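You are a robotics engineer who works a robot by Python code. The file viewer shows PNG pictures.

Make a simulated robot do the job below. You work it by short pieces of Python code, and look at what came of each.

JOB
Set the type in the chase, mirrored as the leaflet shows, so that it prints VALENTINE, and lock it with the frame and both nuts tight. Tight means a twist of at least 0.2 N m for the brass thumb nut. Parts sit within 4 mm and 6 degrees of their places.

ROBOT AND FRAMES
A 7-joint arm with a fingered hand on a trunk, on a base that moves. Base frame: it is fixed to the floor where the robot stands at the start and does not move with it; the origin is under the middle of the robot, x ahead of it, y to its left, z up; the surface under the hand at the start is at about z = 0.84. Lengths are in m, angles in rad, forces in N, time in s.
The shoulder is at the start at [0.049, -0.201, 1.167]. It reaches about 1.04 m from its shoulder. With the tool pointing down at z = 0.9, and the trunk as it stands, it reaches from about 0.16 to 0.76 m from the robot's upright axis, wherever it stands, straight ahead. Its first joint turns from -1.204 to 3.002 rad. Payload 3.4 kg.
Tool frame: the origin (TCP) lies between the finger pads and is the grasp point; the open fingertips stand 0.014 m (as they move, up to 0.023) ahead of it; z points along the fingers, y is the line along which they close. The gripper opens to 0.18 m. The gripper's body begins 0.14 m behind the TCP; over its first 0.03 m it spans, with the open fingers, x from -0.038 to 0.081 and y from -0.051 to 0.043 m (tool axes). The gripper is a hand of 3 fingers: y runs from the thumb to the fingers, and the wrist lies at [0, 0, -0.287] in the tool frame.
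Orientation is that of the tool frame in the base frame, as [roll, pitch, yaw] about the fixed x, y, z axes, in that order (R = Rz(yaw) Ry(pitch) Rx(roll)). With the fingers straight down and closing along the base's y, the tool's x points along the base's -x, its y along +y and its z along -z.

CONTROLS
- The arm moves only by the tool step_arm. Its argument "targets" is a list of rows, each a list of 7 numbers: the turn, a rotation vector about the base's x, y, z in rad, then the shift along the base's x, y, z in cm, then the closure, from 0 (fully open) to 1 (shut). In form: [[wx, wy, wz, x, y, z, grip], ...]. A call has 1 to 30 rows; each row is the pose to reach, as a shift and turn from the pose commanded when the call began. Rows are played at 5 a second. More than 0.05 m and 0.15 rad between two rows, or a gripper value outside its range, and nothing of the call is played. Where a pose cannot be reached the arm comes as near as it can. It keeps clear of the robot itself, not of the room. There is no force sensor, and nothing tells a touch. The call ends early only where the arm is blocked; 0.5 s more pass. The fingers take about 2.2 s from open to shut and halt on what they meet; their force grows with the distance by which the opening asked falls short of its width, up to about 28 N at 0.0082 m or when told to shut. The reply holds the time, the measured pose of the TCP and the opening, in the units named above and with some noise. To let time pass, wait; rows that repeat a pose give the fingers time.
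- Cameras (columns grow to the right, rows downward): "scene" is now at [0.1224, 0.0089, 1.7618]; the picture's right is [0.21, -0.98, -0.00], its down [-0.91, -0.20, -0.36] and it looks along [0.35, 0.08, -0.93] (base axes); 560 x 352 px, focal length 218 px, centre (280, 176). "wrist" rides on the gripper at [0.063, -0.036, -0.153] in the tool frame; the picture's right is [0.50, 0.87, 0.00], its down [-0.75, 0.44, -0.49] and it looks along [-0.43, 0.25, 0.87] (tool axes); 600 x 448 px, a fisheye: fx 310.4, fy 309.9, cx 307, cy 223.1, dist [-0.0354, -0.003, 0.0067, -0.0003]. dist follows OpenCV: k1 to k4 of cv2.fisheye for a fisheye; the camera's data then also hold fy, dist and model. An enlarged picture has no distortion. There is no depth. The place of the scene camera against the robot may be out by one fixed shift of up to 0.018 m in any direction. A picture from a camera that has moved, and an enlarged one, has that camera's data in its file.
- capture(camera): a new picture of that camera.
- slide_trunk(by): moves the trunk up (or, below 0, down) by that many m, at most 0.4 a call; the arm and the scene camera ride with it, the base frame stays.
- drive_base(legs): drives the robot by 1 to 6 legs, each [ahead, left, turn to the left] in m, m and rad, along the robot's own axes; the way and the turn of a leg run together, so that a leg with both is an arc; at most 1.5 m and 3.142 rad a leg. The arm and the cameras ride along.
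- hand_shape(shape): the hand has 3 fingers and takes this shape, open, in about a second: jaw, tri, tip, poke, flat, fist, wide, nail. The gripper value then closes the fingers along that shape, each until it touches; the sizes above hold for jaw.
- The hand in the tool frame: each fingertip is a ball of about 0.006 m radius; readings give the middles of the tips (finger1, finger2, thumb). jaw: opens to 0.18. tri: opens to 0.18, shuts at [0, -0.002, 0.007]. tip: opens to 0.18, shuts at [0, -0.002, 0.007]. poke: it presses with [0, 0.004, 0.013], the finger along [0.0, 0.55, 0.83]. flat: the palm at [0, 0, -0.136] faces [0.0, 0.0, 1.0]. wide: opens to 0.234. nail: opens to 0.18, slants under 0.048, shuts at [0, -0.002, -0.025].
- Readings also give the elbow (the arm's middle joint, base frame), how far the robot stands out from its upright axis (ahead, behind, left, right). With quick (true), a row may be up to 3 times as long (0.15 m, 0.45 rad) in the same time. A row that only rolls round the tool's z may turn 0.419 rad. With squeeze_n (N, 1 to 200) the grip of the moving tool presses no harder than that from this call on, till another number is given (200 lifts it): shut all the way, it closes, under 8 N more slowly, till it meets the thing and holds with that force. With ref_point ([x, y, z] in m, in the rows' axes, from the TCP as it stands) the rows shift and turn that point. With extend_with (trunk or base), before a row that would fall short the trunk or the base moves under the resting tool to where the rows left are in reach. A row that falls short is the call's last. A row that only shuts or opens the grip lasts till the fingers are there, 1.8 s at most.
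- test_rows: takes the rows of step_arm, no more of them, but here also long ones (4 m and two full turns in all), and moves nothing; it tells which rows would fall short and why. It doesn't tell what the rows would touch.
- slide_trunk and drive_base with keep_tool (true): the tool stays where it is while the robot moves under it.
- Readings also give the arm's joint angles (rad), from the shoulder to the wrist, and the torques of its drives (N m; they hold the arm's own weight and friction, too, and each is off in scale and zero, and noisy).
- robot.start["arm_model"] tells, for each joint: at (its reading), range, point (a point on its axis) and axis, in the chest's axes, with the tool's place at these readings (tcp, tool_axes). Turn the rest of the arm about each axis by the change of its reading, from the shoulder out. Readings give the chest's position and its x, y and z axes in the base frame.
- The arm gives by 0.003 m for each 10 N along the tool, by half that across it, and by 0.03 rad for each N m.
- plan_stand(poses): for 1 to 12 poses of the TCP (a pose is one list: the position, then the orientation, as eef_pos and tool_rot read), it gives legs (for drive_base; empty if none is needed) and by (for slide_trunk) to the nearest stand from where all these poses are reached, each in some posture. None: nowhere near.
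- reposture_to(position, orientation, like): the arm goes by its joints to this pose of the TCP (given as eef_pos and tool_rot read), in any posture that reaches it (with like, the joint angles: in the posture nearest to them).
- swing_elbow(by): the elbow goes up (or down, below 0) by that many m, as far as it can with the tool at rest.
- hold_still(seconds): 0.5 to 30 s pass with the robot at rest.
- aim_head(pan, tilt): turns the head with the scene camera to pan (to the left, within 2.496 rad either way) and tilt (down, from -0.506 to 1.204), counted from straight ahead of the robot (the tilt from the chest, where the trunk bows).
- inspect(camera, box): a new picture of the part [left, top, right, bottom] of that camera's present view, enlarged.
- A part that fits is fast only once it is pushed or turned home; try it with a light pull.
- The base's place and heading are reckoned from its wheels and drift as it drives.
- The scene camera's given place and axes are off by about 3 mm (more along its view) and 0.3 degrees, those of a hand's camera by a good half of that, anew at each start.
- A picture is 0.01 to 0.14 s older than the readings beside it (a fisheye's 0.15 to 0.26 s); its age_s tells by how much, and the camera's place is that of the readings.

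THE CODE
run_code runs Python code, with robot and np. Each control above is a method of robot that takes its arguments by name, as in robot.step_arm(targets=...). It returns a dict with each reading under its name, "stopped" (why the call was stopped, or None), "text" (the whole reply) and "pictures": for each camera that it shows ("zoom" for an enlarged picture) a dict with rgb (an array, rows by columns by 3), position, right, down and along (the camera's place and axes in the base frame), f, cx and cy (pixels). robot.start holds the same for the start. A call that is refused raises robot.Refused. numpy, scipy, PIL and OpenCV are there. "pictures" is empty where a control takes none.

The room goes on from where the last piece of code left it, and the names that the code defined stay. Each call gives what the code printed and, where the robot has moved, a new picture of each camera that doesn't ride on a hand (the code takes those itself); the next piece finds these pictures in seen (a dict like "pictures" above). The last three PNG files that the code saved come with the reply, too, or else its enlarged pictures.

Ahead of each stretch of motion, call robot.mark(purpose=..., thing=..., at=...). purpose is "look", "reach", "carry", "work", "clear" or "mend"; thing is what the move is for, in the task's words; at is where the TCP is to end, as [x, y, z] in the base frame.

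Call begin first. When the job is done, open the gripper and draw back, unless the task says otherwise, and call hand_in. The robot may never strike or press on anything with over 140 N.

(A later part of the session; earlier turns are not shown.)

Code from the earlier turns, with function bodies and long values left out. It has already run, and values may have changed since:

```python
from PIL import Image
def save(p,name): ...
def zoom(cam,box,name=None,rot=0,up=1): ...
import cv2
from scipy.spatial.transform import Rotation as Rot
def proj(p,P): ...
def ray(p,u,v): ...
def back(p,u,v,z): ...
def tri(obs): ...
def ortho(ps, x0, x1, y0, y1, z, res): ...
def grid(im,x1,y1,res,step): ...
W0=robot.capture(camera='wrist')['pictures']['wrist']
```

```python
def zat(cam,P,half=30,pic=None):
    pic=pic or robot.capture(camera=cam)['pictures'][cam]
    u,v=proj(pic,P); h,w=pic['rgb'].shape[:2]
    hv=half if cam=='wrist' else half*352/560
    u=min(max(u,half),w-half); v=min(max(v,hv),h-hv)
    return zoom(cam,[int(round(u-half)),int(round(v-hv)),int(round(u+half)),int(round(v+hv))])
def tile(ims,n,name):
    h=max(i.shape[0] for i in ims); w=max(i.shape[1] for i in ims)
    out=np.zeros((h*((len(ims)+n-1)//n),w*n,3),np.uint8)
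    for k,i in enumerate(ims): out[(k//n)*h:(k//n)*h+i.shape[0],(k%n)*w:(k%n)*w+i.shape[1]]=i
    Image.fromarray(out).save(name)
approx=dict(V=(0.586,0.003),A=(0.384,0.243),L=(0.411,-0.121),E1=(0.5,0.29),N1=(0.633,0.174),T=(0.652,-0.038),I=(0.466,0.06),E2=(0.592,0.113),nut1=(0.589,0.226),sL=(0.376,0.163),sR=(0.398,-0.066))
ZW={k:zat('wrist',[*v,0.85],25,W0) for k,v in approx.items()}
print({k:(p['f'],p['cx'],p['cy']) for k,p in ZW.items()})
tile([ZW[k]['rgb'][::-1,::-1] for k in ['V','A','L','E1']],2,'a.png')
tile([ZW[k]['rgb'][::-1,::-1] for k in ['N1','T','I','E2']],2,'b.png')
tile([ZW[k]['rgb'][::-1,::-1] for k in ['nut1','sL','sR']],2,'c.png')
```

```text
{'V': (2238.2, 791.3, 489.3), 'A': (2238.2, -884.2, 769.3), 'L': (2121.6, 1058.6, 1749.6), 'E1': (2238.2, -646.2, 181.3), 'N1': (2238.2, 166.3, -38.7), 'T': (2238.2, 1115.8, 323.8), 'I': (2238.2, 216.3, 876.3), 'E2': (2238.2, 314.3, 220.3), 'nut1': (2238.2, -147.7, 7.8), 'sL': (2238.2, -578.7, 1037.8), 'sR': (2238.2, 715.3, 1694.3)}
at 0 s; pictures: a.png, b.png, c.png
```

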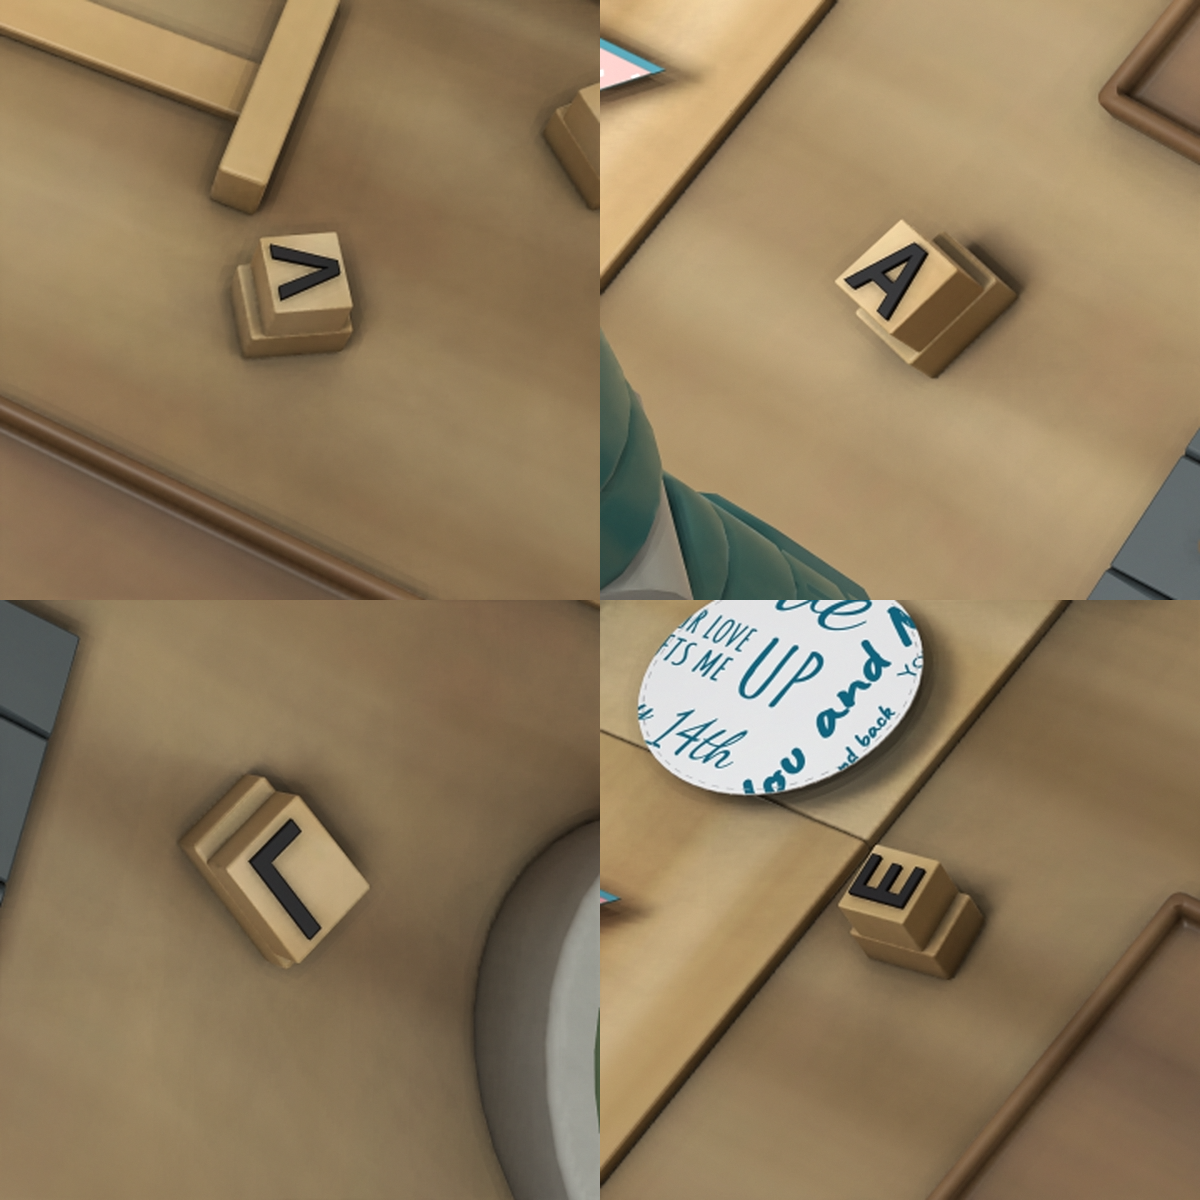

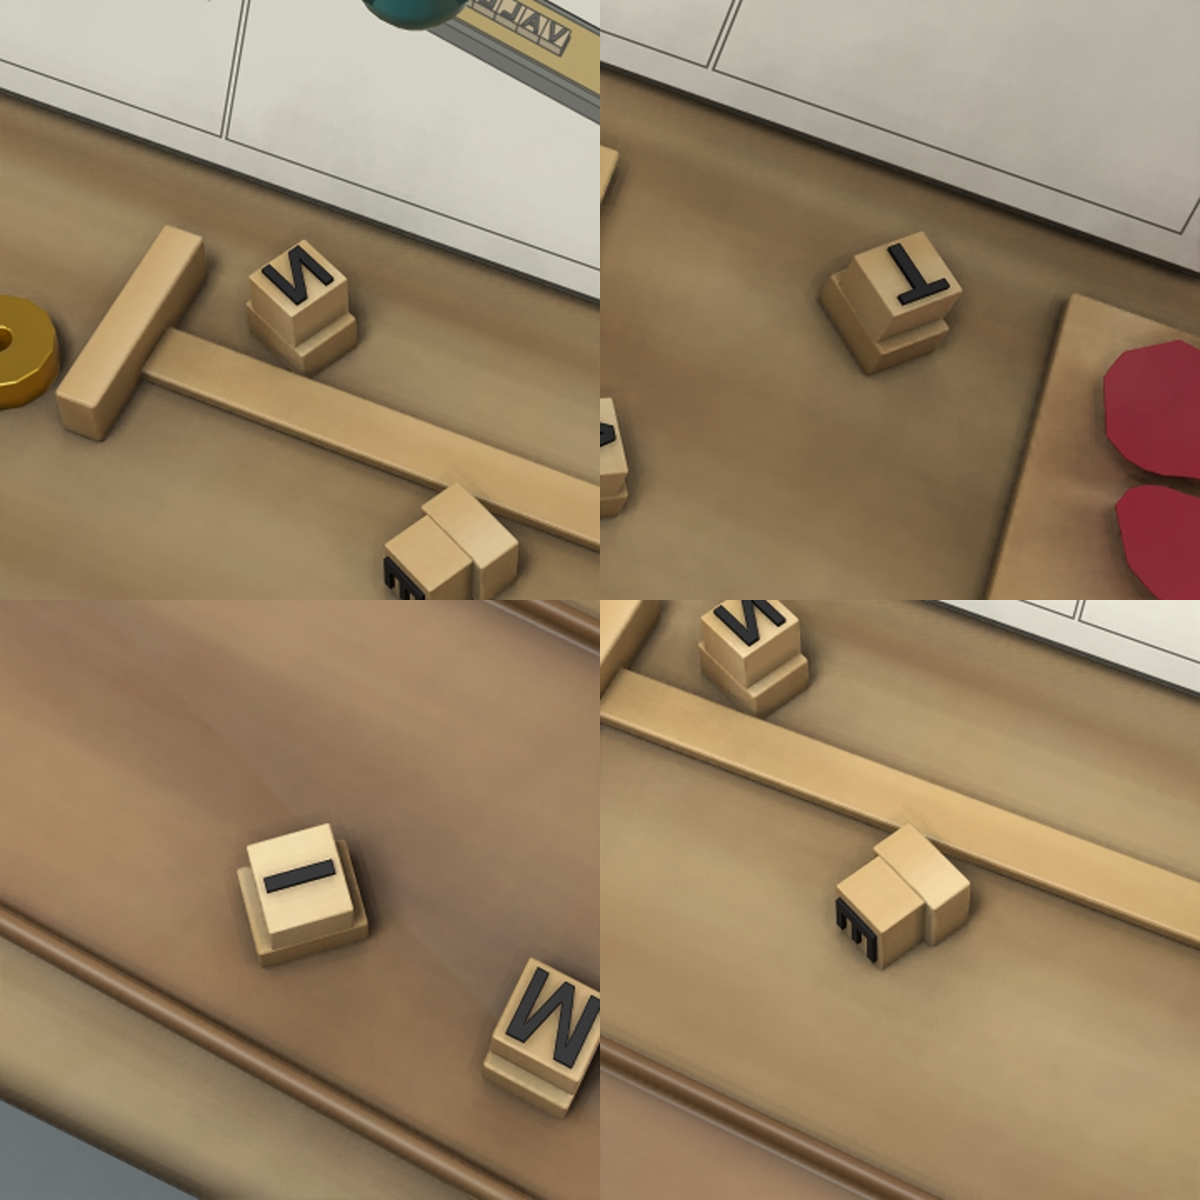

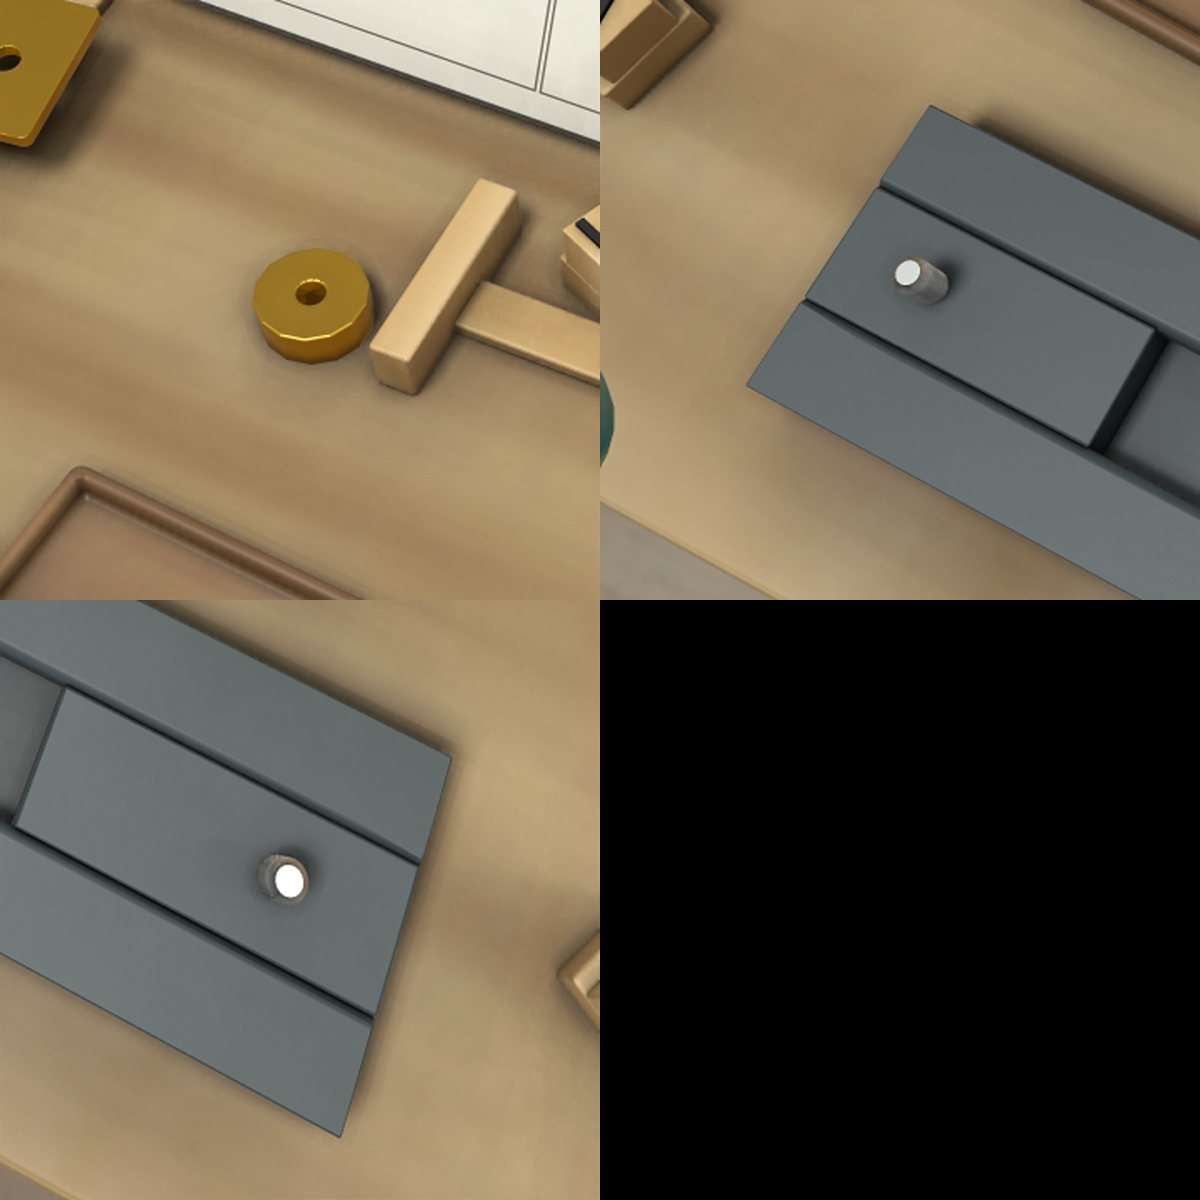

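```python
st=robot.start
def RT(r): return Rot.from_euler('xyz',r['tool_rot']).as_matrix(), np.array(r['eef_pos'])
R0,P0=RT(st)
tips=[P0+R0@np.array(t) for t in st['fingertips']]
SC=robot.capture(camera='scene')['pictures']['scene']
ims=[]
for t in tips:
    p=zat('wrist',t+[0,0,0.012],45,W0); im=np.array(p['rgb']).astype(np.uint8).copy(); uv=proj(p,t); d=(t-p['position'])@p['along']
    cv2.circle(im,tuple(int(a) for a in uv),int(0.006*p['f']/d),(255,0,0),1); ims.append(im)
tile(ims,2,'a.png')
ims=[]
for t in tips:
    p=zat('scene',t+[0,0,0.03],35,SC); im=np.array(p['rgb']).astype(np.uint8).copy(); uv=proj(p,t); d=(t-p['position'])@p['along']
    cv2.circle(im,tuple(int(a) for a in uv),int(0.006*p['f']/d),(255,0,0),1); ims.append(im)
tile(ims,2,'b.png')
print(robot.start['arm_model'].keys()); print([m for m in dir(robot) if not m.startswith('_')])
```

```text
dict_keys(['at', 'range', 'point', 'axis', 'slides', 'tcp', 'tool_axes'])
['Refused', 'start']
at 0 s; pictures: a.png, b.png
```

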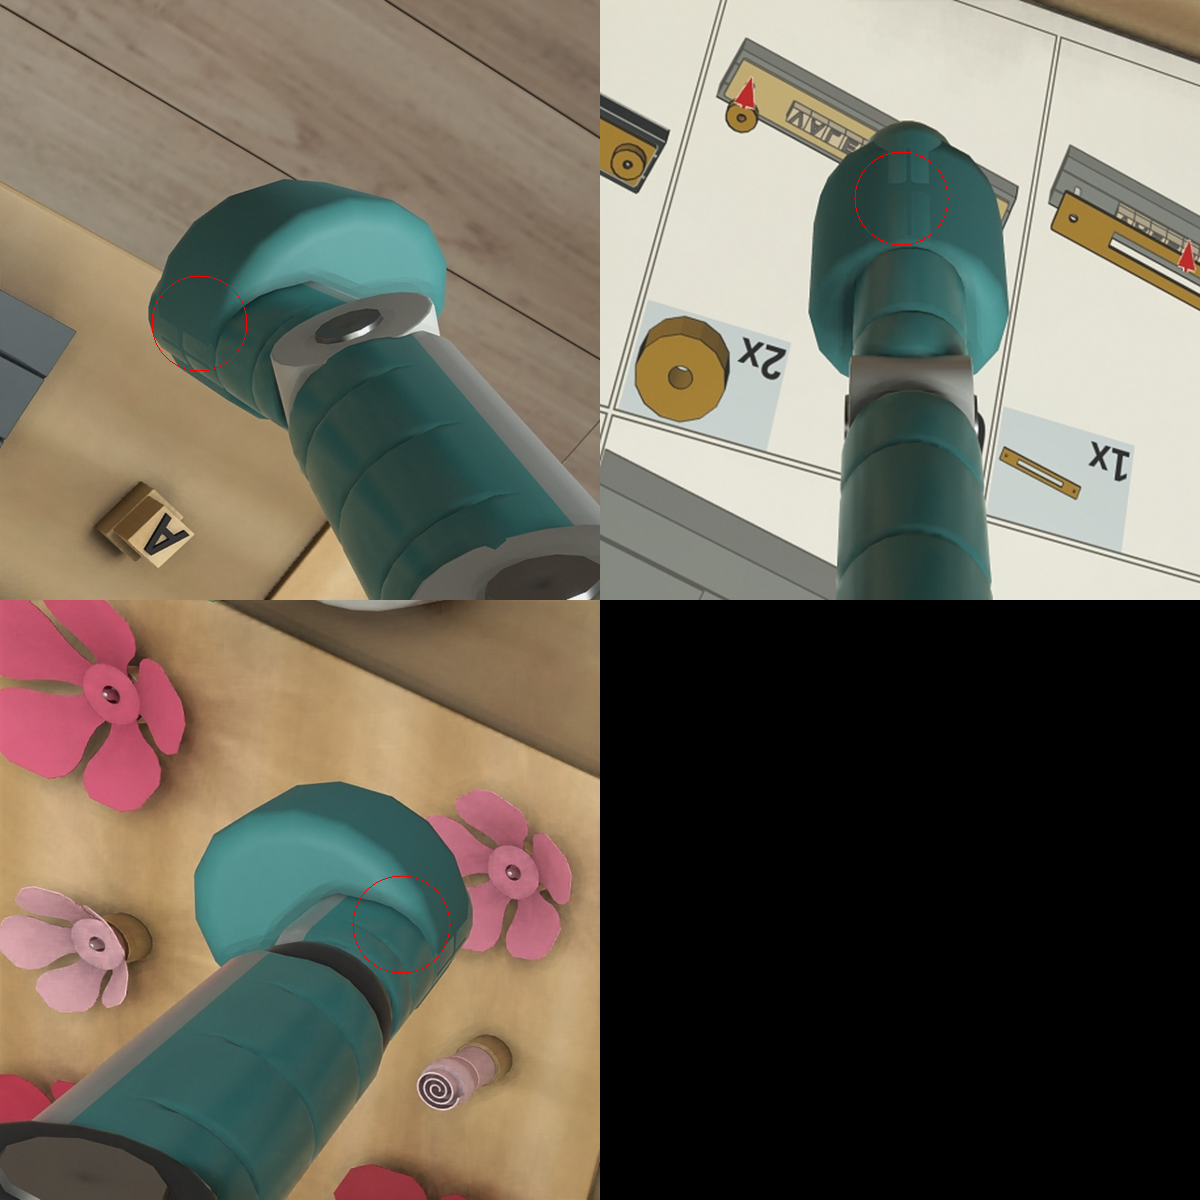

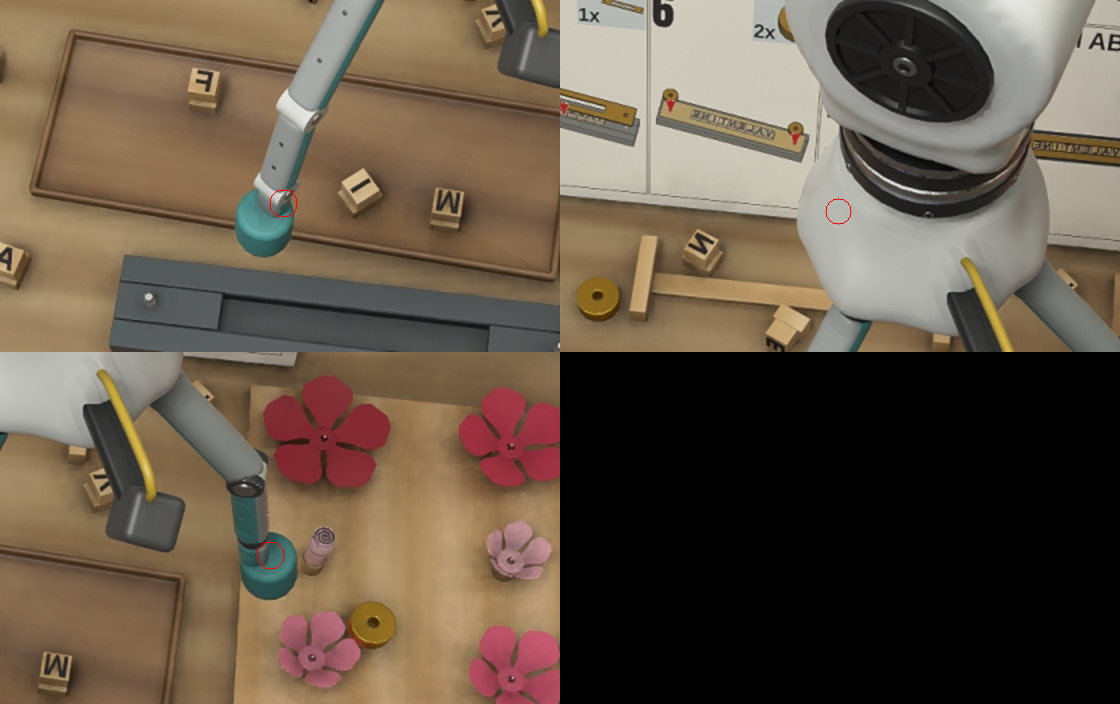

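```python
import time
approx['N2']=(0.465,0.465); approx['nut2']=(0.53,-0.16)
ZS={k:zat('scene',[*v,0.85],46,SC) for k,v in approx.items()}
def oc(p,c,z,half=0.025,res=0.000125):
    return ortho([p] if isinstance(p,dict) else p,c[0]-half,c[0]+half,c[1]-half,c[1]+half,z,res)
tile([oc(ZW[k],approx[k],0.862) for k in ['V','A','L','E1','N1','T','I','E2','nut1']],3,'a.png')
tile([oc(ZS[k],np.array(approx[k])+[-0.008,0.004],0.862,0.03,0.0002) for k in ['V','A','L','E1','N1','N2','I','E2','nut1','nut2','sL','sR']],4,'b.png')
PL=zoom('wrist',[130,220,400,448]); Image.fromarray(np.array(PL['rgb']).astype(np.uint8)).resize((1200,1200),Image.LANCZOS).save('c.png')
```

```text
at 0 s; pictures: a.png, b.png, c.png
```

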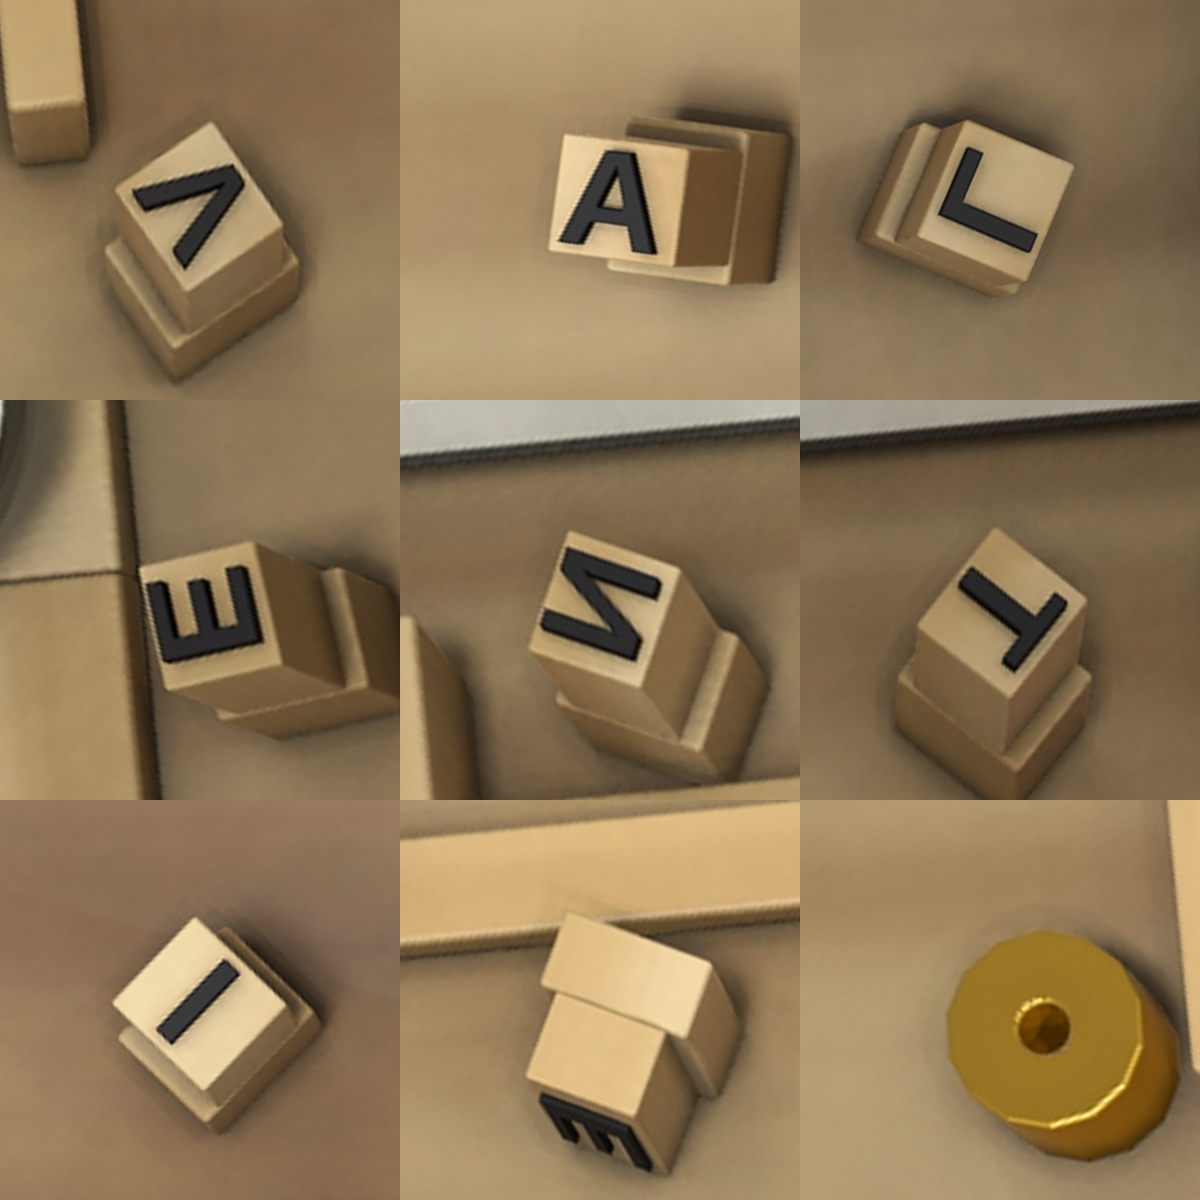

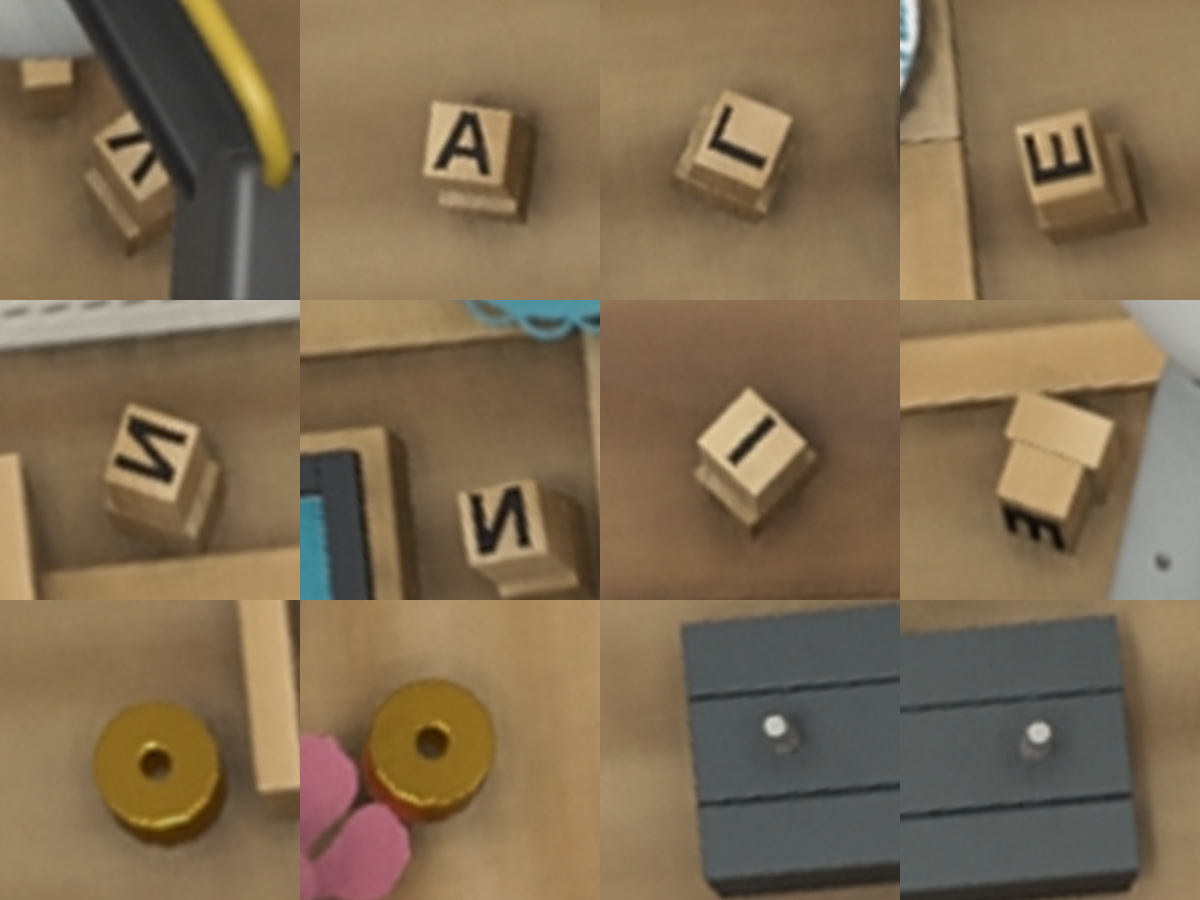

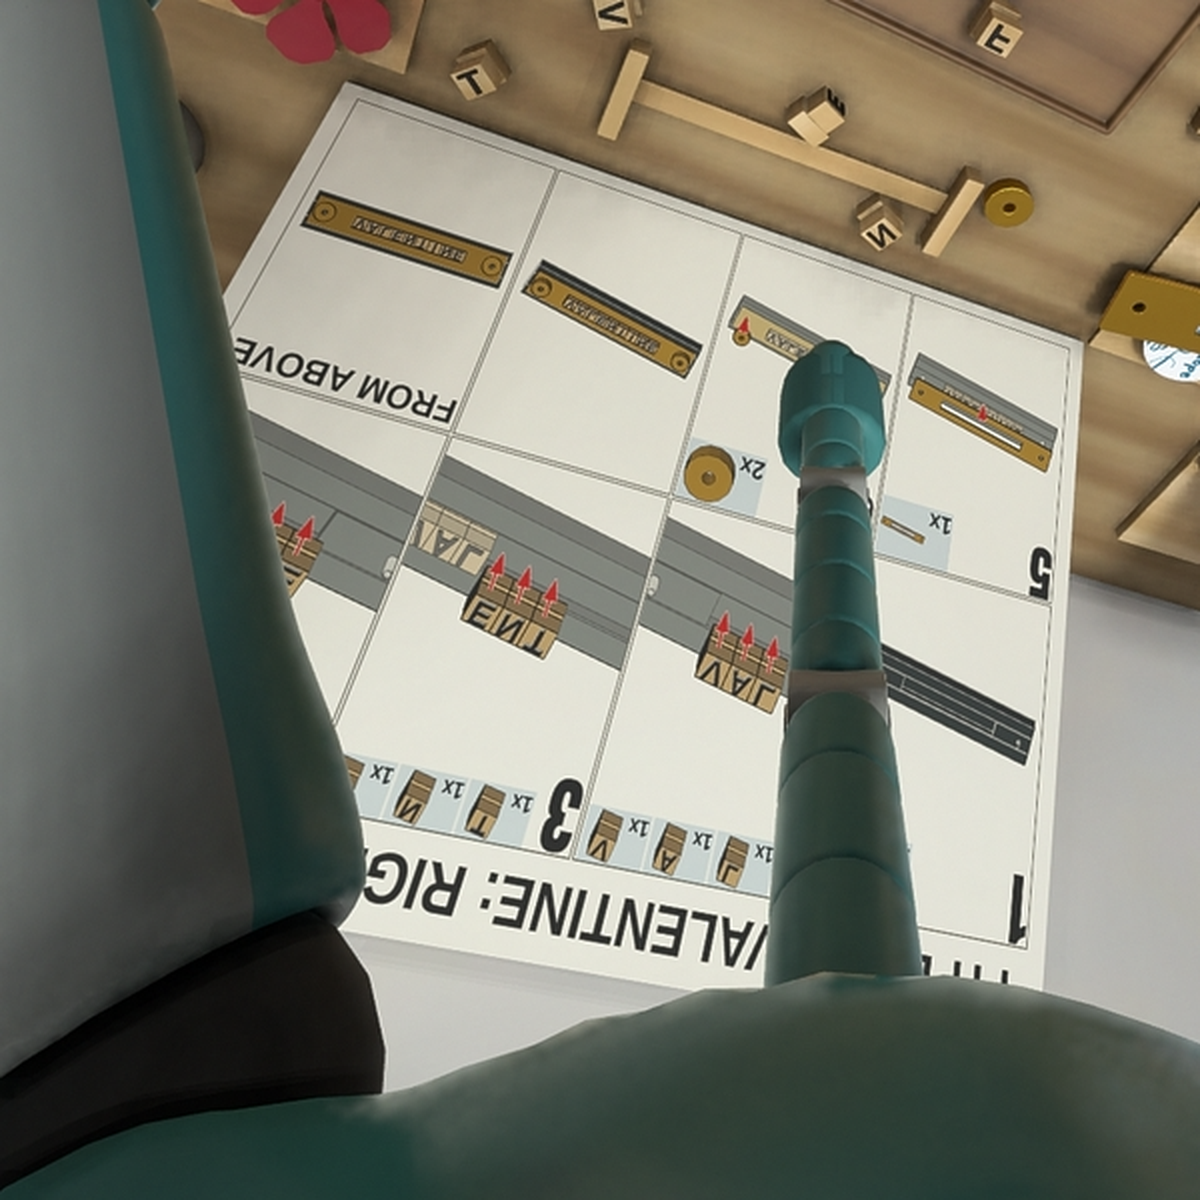

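```python
def r2(u,v): return ray(PL,u/2-.25,v/2-.25)
n1=np.cross(r2(346,82),r2(225,292)); n2=np.cross(r2(1084,343),r2(1043,988)); d=np.cross(n1,n2); d/=np.linalg.norm(d); d*=np.sign(d[2]); print('lean',d,np.degrees(np.arccos(d[2])))
LB1=back(PL,346/2,82/2,0.84); LB2=back(PL,1084/2,343/2,0.84); print(LB1,LB2)
LN=np.cross(LB2-LB1,d); LN/=np.linalg.norm(LN); print(LN)
rr=r2(640,977); t=((LB1-PL['position'])@LN)/(rr@LN); print('top',PL['position']+t*rr)
def Rz(a): return Rot.from_euler('z',a).as_matrix()
def Rdown(yaw): return Rot.from_euler('xyz',[np.pi,0,yaw]).as_matrix()
class C: pass
cmd=C(); cmd.P=np.array([0.4427,0.0305,1.0973]); cmd.R=Rot.from_euler('xyz',st['tool_rot']).as_matrix(); cmd.g=0.
def rows_of(poses):
    return [[*Rot.from_matrix(R@cmd.R.T).as_rotvec(),*((P-cmd.P)*100),float(g)] for P,R,g in poses]
def line(P1,yaw0,yaw1,g1,n,P0=None,g0=None):
    P0=cmd.P if P0 is None else P0; g0=cmd.g if g0 is None else g0
    return [(P0+(np.array(P1)-P0)*s,Rdown(yaw0+(yaw1-yaw0)*s),g0+(g1-g0)*s) for s in np.arange(1,n+1)/n]
for y1 in [-214,-34]:
    r=robot.test_rows(targets=rows_of(line([0.584,0.003,0.87],-np.pi,np.radians(y1),0.7,20))); print(y1,r['text'])
print({k:v for k,v in r.items() if k!='text'})
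```

```text
lean [0.49841565 0.04685416 0.86567114] 30.040570373761557
[ 0.69699141 -0.09427619  0.84      ] [0.65535379 0.32849131 0.84      ]
[ 0.8615051   0.08484811 -0.5006094 ]
top [0.82277397 0.1687814  1.10104635]
-214 every row is in reach
fingertips at the last pose, as now bent (base frame): [[0.541, 0.09, 0.862], [0.678, -0.003, 0.862], [0.529, -0.076, 0.863]]
-34 every row is in reach
fingertips at the last pose, as now bent (base frame): [[0.625, -0.082, 0.862], [0.487, 0.011, 0.862], [0.636, 0.084, 0.863]]
{'stopped': None, 'every row is in reach': '', 'fingertips at the last pose, as now bent (base frame)': [[0.625, -0.082, 0.862], [0.487, 0.011, 0.862], [0.636, 0.084, 0.863]], 'pictures': {}}
at 0 s; pictures: scene
```

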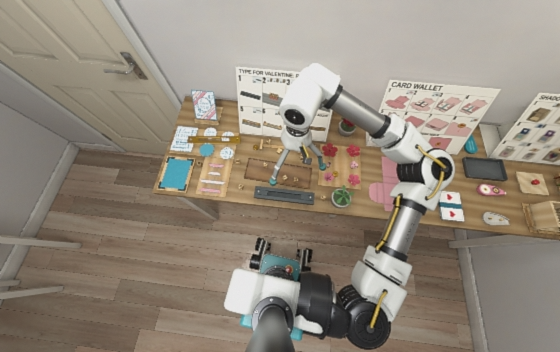

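```python
AM=robot.start['arm_model']
def fk(q,chestP,chestA):
    R=np.eye(3);t=np.zeros(3); pts=[]
    for i in range(7):
        a=np.array(AM['axis'][i]);a/=np.linalg.norm(a);p=np.array(AM['point'][i]); pts.append(R@p+t)
        Ri=Rot.from_rotvec(a*(q[i]-AM['at'][i])).as_matrix(); ti=p-Ri@p
        t=R@ti+t; R=R@Ri
    A=np.array(chestA).T
    return A@(R@np.array(AM['tcp'])+t)+chestP, A@R@np.array(AM['tool_axes']).T, [A@p+chestP for p in pts]
print(fk(st['joint angles'],st['chest position'],st['chest axes'])[:2])
from scipy.optimize import least_squares
RG=np.array(AM['range'])
def ik(P,R,q0,s):
    def f(q):
        p,r,_=fk(q,s['chest position'],s['chest axes'])
        return np.r_[(p-P)*100,Rot.from_matrix(r@R.T).as_rotvec()*30,(q-q0)[:6]*0.1]
    return least_squares(f,q0).x
q=np.array(st['joint angles'])
for P,R,g in line([0.584,0.003,0.87],-np.pi,np.radians(-236),0.7,6): q=ik(P,R,q,st)
print(q.round(2))
for y1 in [-225,-236,124]:
    r=robot.test_rows(targets=rows_of(line([0.584,0.003,0.87],-np.pi,np.radians(y1),0.7,20))) if y1<0 else None
    if r: print(y1,r['text'])
```

```text
(array([0.43930172, 0.03319966, 1.09686556]), array([[-9.99973275e-01,  1.27464654e-03,  2.92857920e-03],
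       [ 1.24234297e-03,  1.00001036e+00, -1.03242323e-03],
       [-2.92979107e-03, -9.65603377e-04, -9.99985447e-01]]))
[ 1.6   0.38 -1.49  1.37 -1.64  1.61  3.54]
-225 would fall short: row 20 (row 20: joint 3, 7 at its end (1 is at the shoulder); short by 0.013 m and 0.052 rad; another posture of the arm reaches the last pose; with extend_with the robot looks for a place from which the rows are in reach)
fingertips at the last pose, as now bent (base frame): [[0.558, 0.097, 0.862], [0.675, -0.021, 0.862], [0.515, -0.064, 0.863]]
-236 would fall short: row 16, 17, 18, 19, 20 (row 16: joint 3, 7 at its end (1 is at the shoulder); short by 0.014 m and 0.07 rad; another posture of the arm reaches the last pose; with extend_with the robot looks for a place from which the rows are in reach)
fingertips at the last pose, as now bent (base frame): [[0.576, 0.1, 0.862], [0.669, -0.038, 0.862], [0.503, -0.05, 0.863]]
at 0 s; pictures: scene
```

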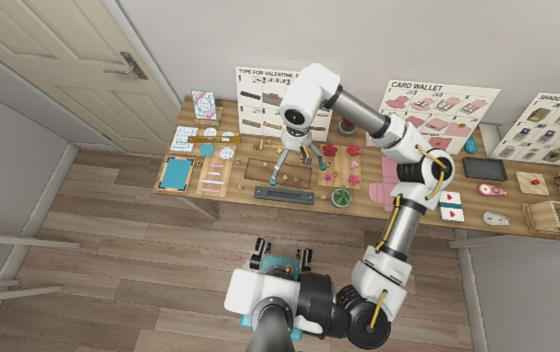

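```python
LOG=[]
def show(r):
    print('t',r.get('time_s'),'stop',r.get('stopped'),'pos',r['eef_pos'],'rot',r['tool_rot'],'w',r['width'],'\n tips',r['fingertips'],'\n q',r['joint angles'],'tq',r['joint torques'],'\n cmd',cmd.P.round(4),Rot.from_matrix(cmd.R).as_euler('xyz').round(3),round(cmd.g,3),'chest',r['chest position'],'elbow',r['elbow'])
def play(poses,quiet=False,**kw):
    global last
    for i in range(0,len(poses),30):
        ch=poses[i:i+30]
        r=robot.step_arm(targets=rows_of(ch),**kw); last=r; LOG.append(r)
        cmd.P,cmd.R,cmd.g=np.array(ch[-1][0]),ch[-1][1],ch[-1][2]
        if r['stopped']: print('STOPPED',r['text']); break
    if not quiet: show(r)
    return r
cmd.yaw=-np.pi
robot.mark(purpose='reach',thing='type V',at=[0.584,0.003,0.866])
r=play(line([0.51,0.018,1.02],-np.pi,np.radians(-10),0.45,21)); cmd.yaw=np.radians(-10)
print(r['text']); print(r['pictures'].keys())
W1=robot.capture(camera='wrist')['pictures']['wrist']; save(W1,'a.png'); r1=r
```

```text
t 5.6 stop None pos [0.5089, 0.0197, 1.0203] rot [-3.135, 0.002, -0.178] w 0.0987 
 tips [[0.0479, 0.0278, 0.0067], [-0.0478, 0.0278, 0.0071], [-0.0008, -0.056, 0.0077]] 
 q [1.852, 0.387, -1.443, 1.562, -1.403, 1.759, -0.194] tq [26.56, -1.78, 10.04, -2.66, 0.99, 0.08, -0.05] 
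 cmd [0.51  0.018 1.02 ] [ 3.142  0.    -0.175] 0.45 chest [0.0349, -0.0022, 1.165] elbow [0.4095, -0.3187, 1.2344]
time_s: 5.6
eef_pos: [0.5089, 0.0197, 1.0203]
tool_rot: [-3.135, 0.002, -0.178]
width: 0.0987
shape: jaw
fingertips: [[0.0479, 0.0278, 0.0067], [-0.0478, 0.0278, 0.0071], [-0.0008, -0.056, 0.0077]]
joint angles: [1.852, 0.387, -1.443, 1.562, -1.403, 1.759, -0.194]
joint torques: [26.56, -1.78, 10.04, -2.66, 0.99, 0.08, -0.05]
elbow: [0.4095, -0.3187, 1.2344]
joints allow a turn about the tool's z of: [3.665, -2.793]
trunk travel left (down, up): [-0.275, 0.267]
robot x, y, heading: [-0.0, -0.0005, 0.0]
stands out: [0.62, 0.256, 0.239, 0.393]
chest position: [0.0349, -0.0022, 1.165]
chest axes: [[0.9947, 0.0003, -0.1028], [0.0, 1.0, 0.0027], [0.1028, -0.0027, 0.9947]]
head pan, tilt: [0.216, 1.201]
dict_keys([])
at 6 s; pictures: scene, a.png
```

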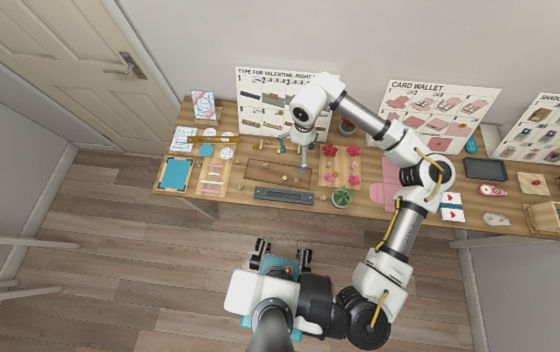

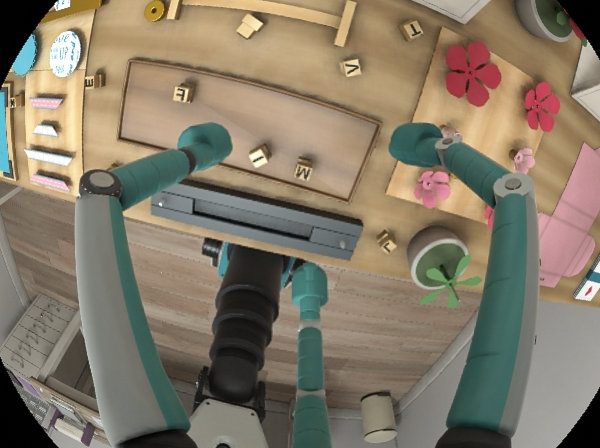

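```python
approx.update(M=(0.466,0.011),F=(0.51,0.163),cM=(0.387,0.048),cL=(0.38,0.12),cR=(0.394,-0.026))
ZW1={k:zat('wrist',[*approx[k],0.85],25,W1) for k in ['V','L','E1','T','I','E2','nut1','sL','sR','M','F','cM','cL','cR']}
print({k:v for k,v in W1.items() if k!='rgb'})
tile([oc(ZW1[k],approx[k],0.862) for k in ['V','L','E1','T','I','E2','nut1','sL','sR']],3,'a.png')
tile([ZW1[k]['rgb'] for k in ['sL','sR','cL','cR']],2,'b.png')
tile([ZW1[k]['rgb'] for k in ['E2','V','E1','L']],2,'c.png')
for i in range(3):
    c=robot.capture(camera='wrist'); print(c.get('eef_pos'),c.get('tool_rot'),c['pictures']['wrist']['position'],c['pictures']['wrist']['along'])
print(c.keys())
```

```text
{'position': array([0.5769, 0.0407, 1.1715]), 'right': array([ 0.3415, -0.9398, -0.0077]), 'down': array([-0.8182, -0.3013,  0.4896]), 'along': array([-0.4625, -0.1609, -0.8719]), 'f': 310.4, 'cx': 307.0, 'cy': 223.1, 'fy': 309.9, 'dist': array([-0.0354, -0.003 ,  0.0067, -0.0003]), 'model': 'fisheye', 'age_s': 0.216}
None None [0.5769 0.0407 1.1715] [-0.4625 -0.1609 -0.8719]
None None [0.5769 0.0407 1.1715] [-0.4625 -0.1609 -0.8719]
None None [0.5769 0.0407 1.1715] [-0.4625 -0.1609 -0.8719]
dict_keys(['stopped', 'text', 'taken', 'pictures'])
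at 6 s; pictures: a.png, b.png, c.png
```

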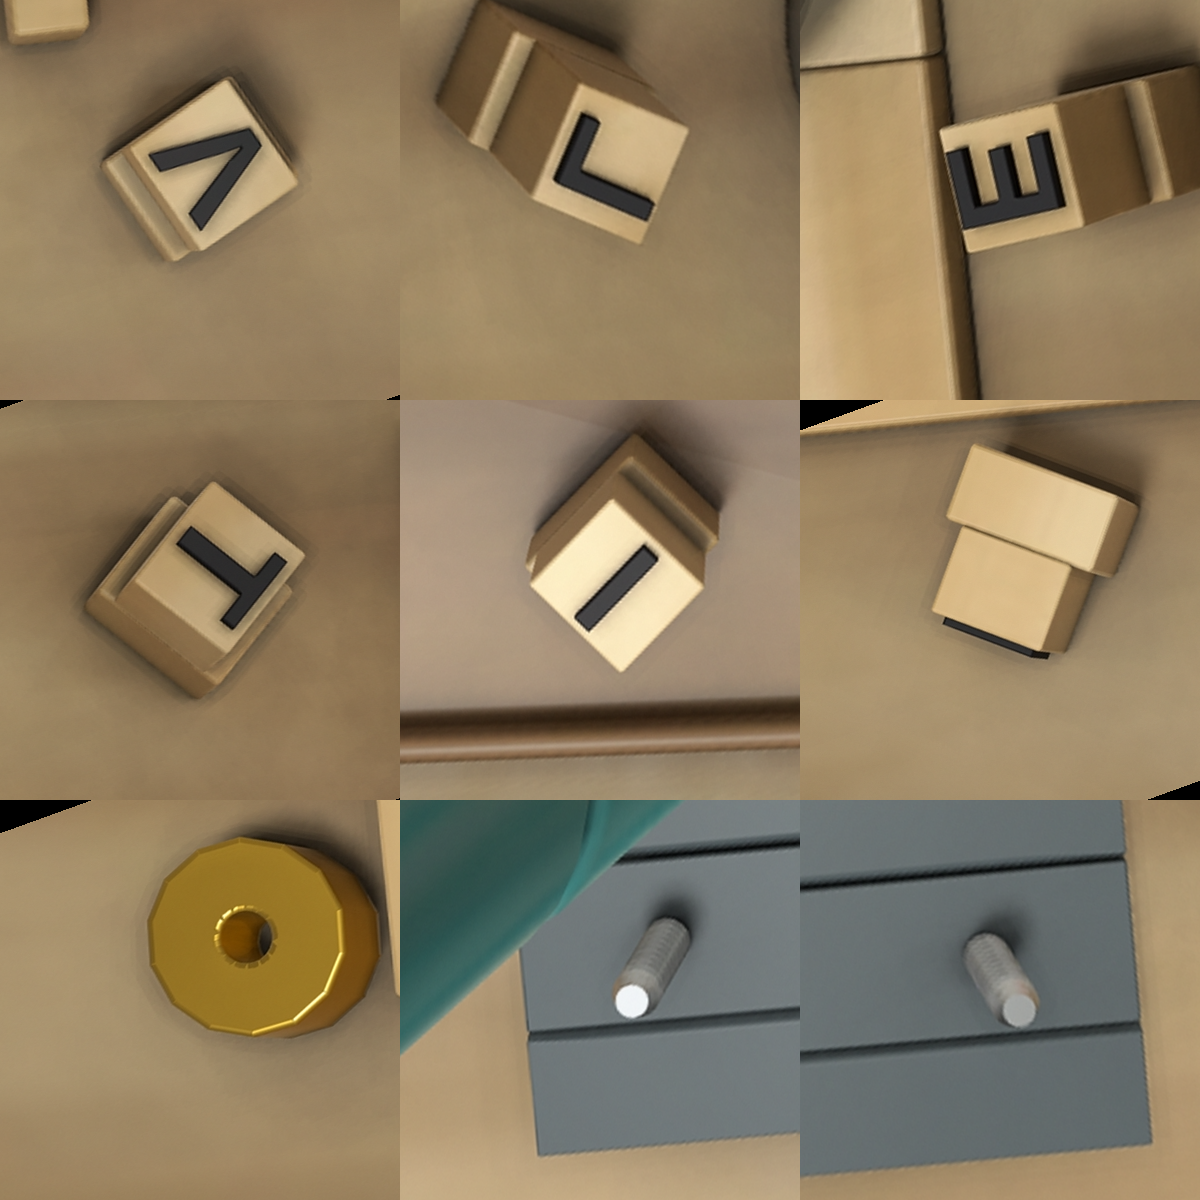

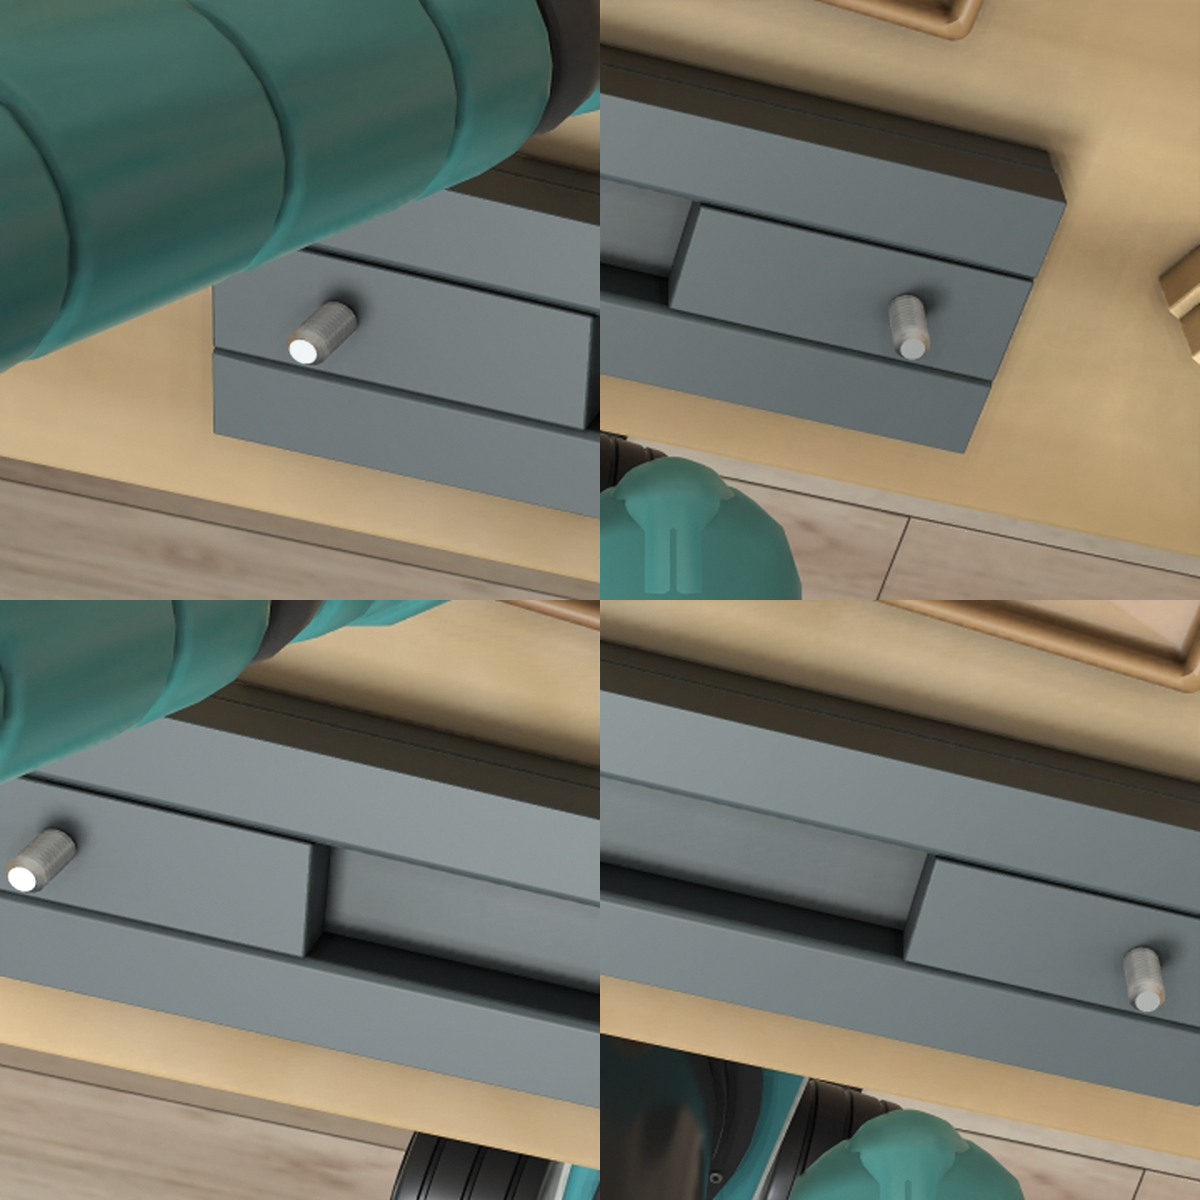

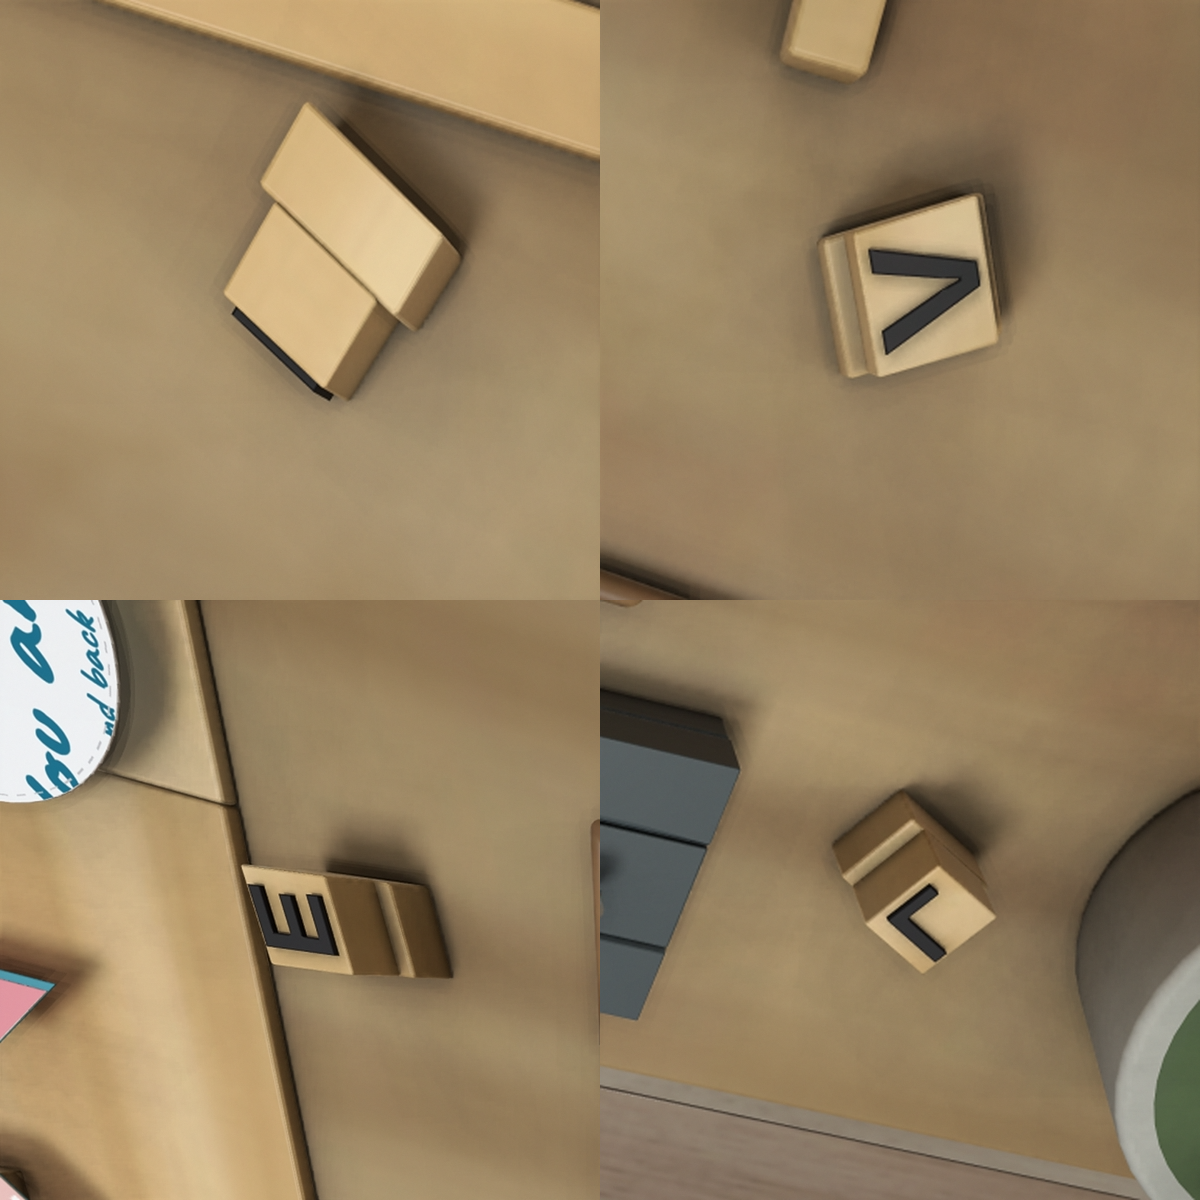

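```python
def ouv(p,c,z,px,half=0.025,res=0.000125):
    P=np.array([c[0]+half-(px[1]+.5)*res,c[1]+half-(px[0]+.5)*res,z]); return (p,*proj(p,P))
v0=dict(V=[(212,122),(283,225),(186,290),(116,188)],L=[(167,121),(274,166),(229,281),(117,236)],E1=[(139,166),(254,141),(281,266),(168,290)],T=[(197,128),(288,202),(208,300),(117,226)],I=[(196,117),(286,207),(203,290),(113,200)])
v1=dict(V=[(228,78),(298,183),(201,250),(130,147)],L=[(180,84),(289,128),(243,244),(133,198)],E1=[(140,128),(256,103),(283,226),(168,252)],T=[(214,80),(305,154),(223,253),(132,178)],I=[(214,98),(303,188),(221,272),(131,181)])
FE={}
for k in v0:
    for i in range(4): FE[k+str(i)]=[ouv(ZW[k],approx[k],.862,v0[k][i]),ouv(ZW1[k],approx[k],.862,v1[k][i])]
FE['sL']=[(ZW['sL'],599-308,599-273),(ZW1['sL'],303,351)]
FE['sR']=[(ZW['sR'],599-289,599-281),(ZW1['sR'],312,348)]
FE['cNL']=[(ZW['sL'],599-147,599-385),(ZW1['sL'],214,433)]
FE['cFR']=[(ZW['sR'],599-452,599-159),(ZW1['sR'],466,202)]
FE['cNR']=[(ZW['sR'],599-341,599-537),(ZW1['sR'],364,453)]
for k,o in FE.items():
    X,e=tri(o); print(k,X.round(4),np.round(e,4))
for r_,W in [(st,W0),(r1,W1)]:
    R,P=RT(r_); print(R.T@(W['position']-P), R.T@W['right'],R.T@W['along'])
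```

```text
V0 [ 0.6013 -0.      0.8531] [0.0018 0.0018]
V1 [ 0.5878 -0.009   0.8537] [0.0017 0.0017]
V2 [0.5793 0.0034 0.854 ] [0.0016 0.0016]
V3 [0.5925 0.0124 0.8535] [0.0016 0.0016]
L0 [ 0.422  -0.1202  0.8557] [0.0015 0.0015]
L1 [ 0.4164 -0.134   0.8556] [0.0017 0.0017]
L2 [ 0.4017 -0.1281  0.8558] [0.0016 0.0016]
L3 [ 0.4075 -0.114   0.8557] [0.0017 0.0017]
E10 [0.507  0.3046 0.8532] [0.0001 0.0001]
E11 [0.5102 0.2898 0.8532] [0. 0.]
E12 [0.4943 0.2866 0.8528] [0. 0.]
E13 [0.4911 0.3008 0.8534] [0.0001 0.0001]
T0 [ 0.6686 -0.0402  0.8531] [0.002 0.002]
T1 [ 0.659  -0.0518  0.8533] [0.002 0.002]
T2 [ 0.6465 -0.0415  0.853 ] [0.0019 0.0019]
T3 [ 0.6563 -0.0299  0.8526] [0.0019 0.0019]
I0 [0.4773 0.0597 0.8588] [0.0013 0.0013]
I1 [0.466  0.0484 0.8588] [0.0013 0.0013]
I2 [0.4555 0.0588 0.8591] [0.0013 0.0013]
I3 [0.4668 0.0701 0.8588] [0.0013 0.0013]
sL [0.3768 0.1591 0.8638] [0.0008 0.0008]
sR [ 0.3976 -0.0661  0.864 ] [0.0015 0.0015]
cNL [0.349  0.1757 0.8519] [0.0007 0.0007]
cFR [ 0.4254 -0.0831  0.851 ] [0.0015 0.0015]
cNR [ 0.3733 -0.0877  0.8517] [0.0015 0.0015]
[ 0.06238608 -0.03678409 -0.15070865] [0.50055648 0.86569561 0.00171126] [-0.42574054  0.24444464  0.87113408]
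[ 0.06290477 -0.0337053  -0.15110719] [0.50252105 0.8645098  0.00099562] [-0.42495855  0.24599719  0.87114883]
at 6 s; pictures: none, as the robot has not moved
```

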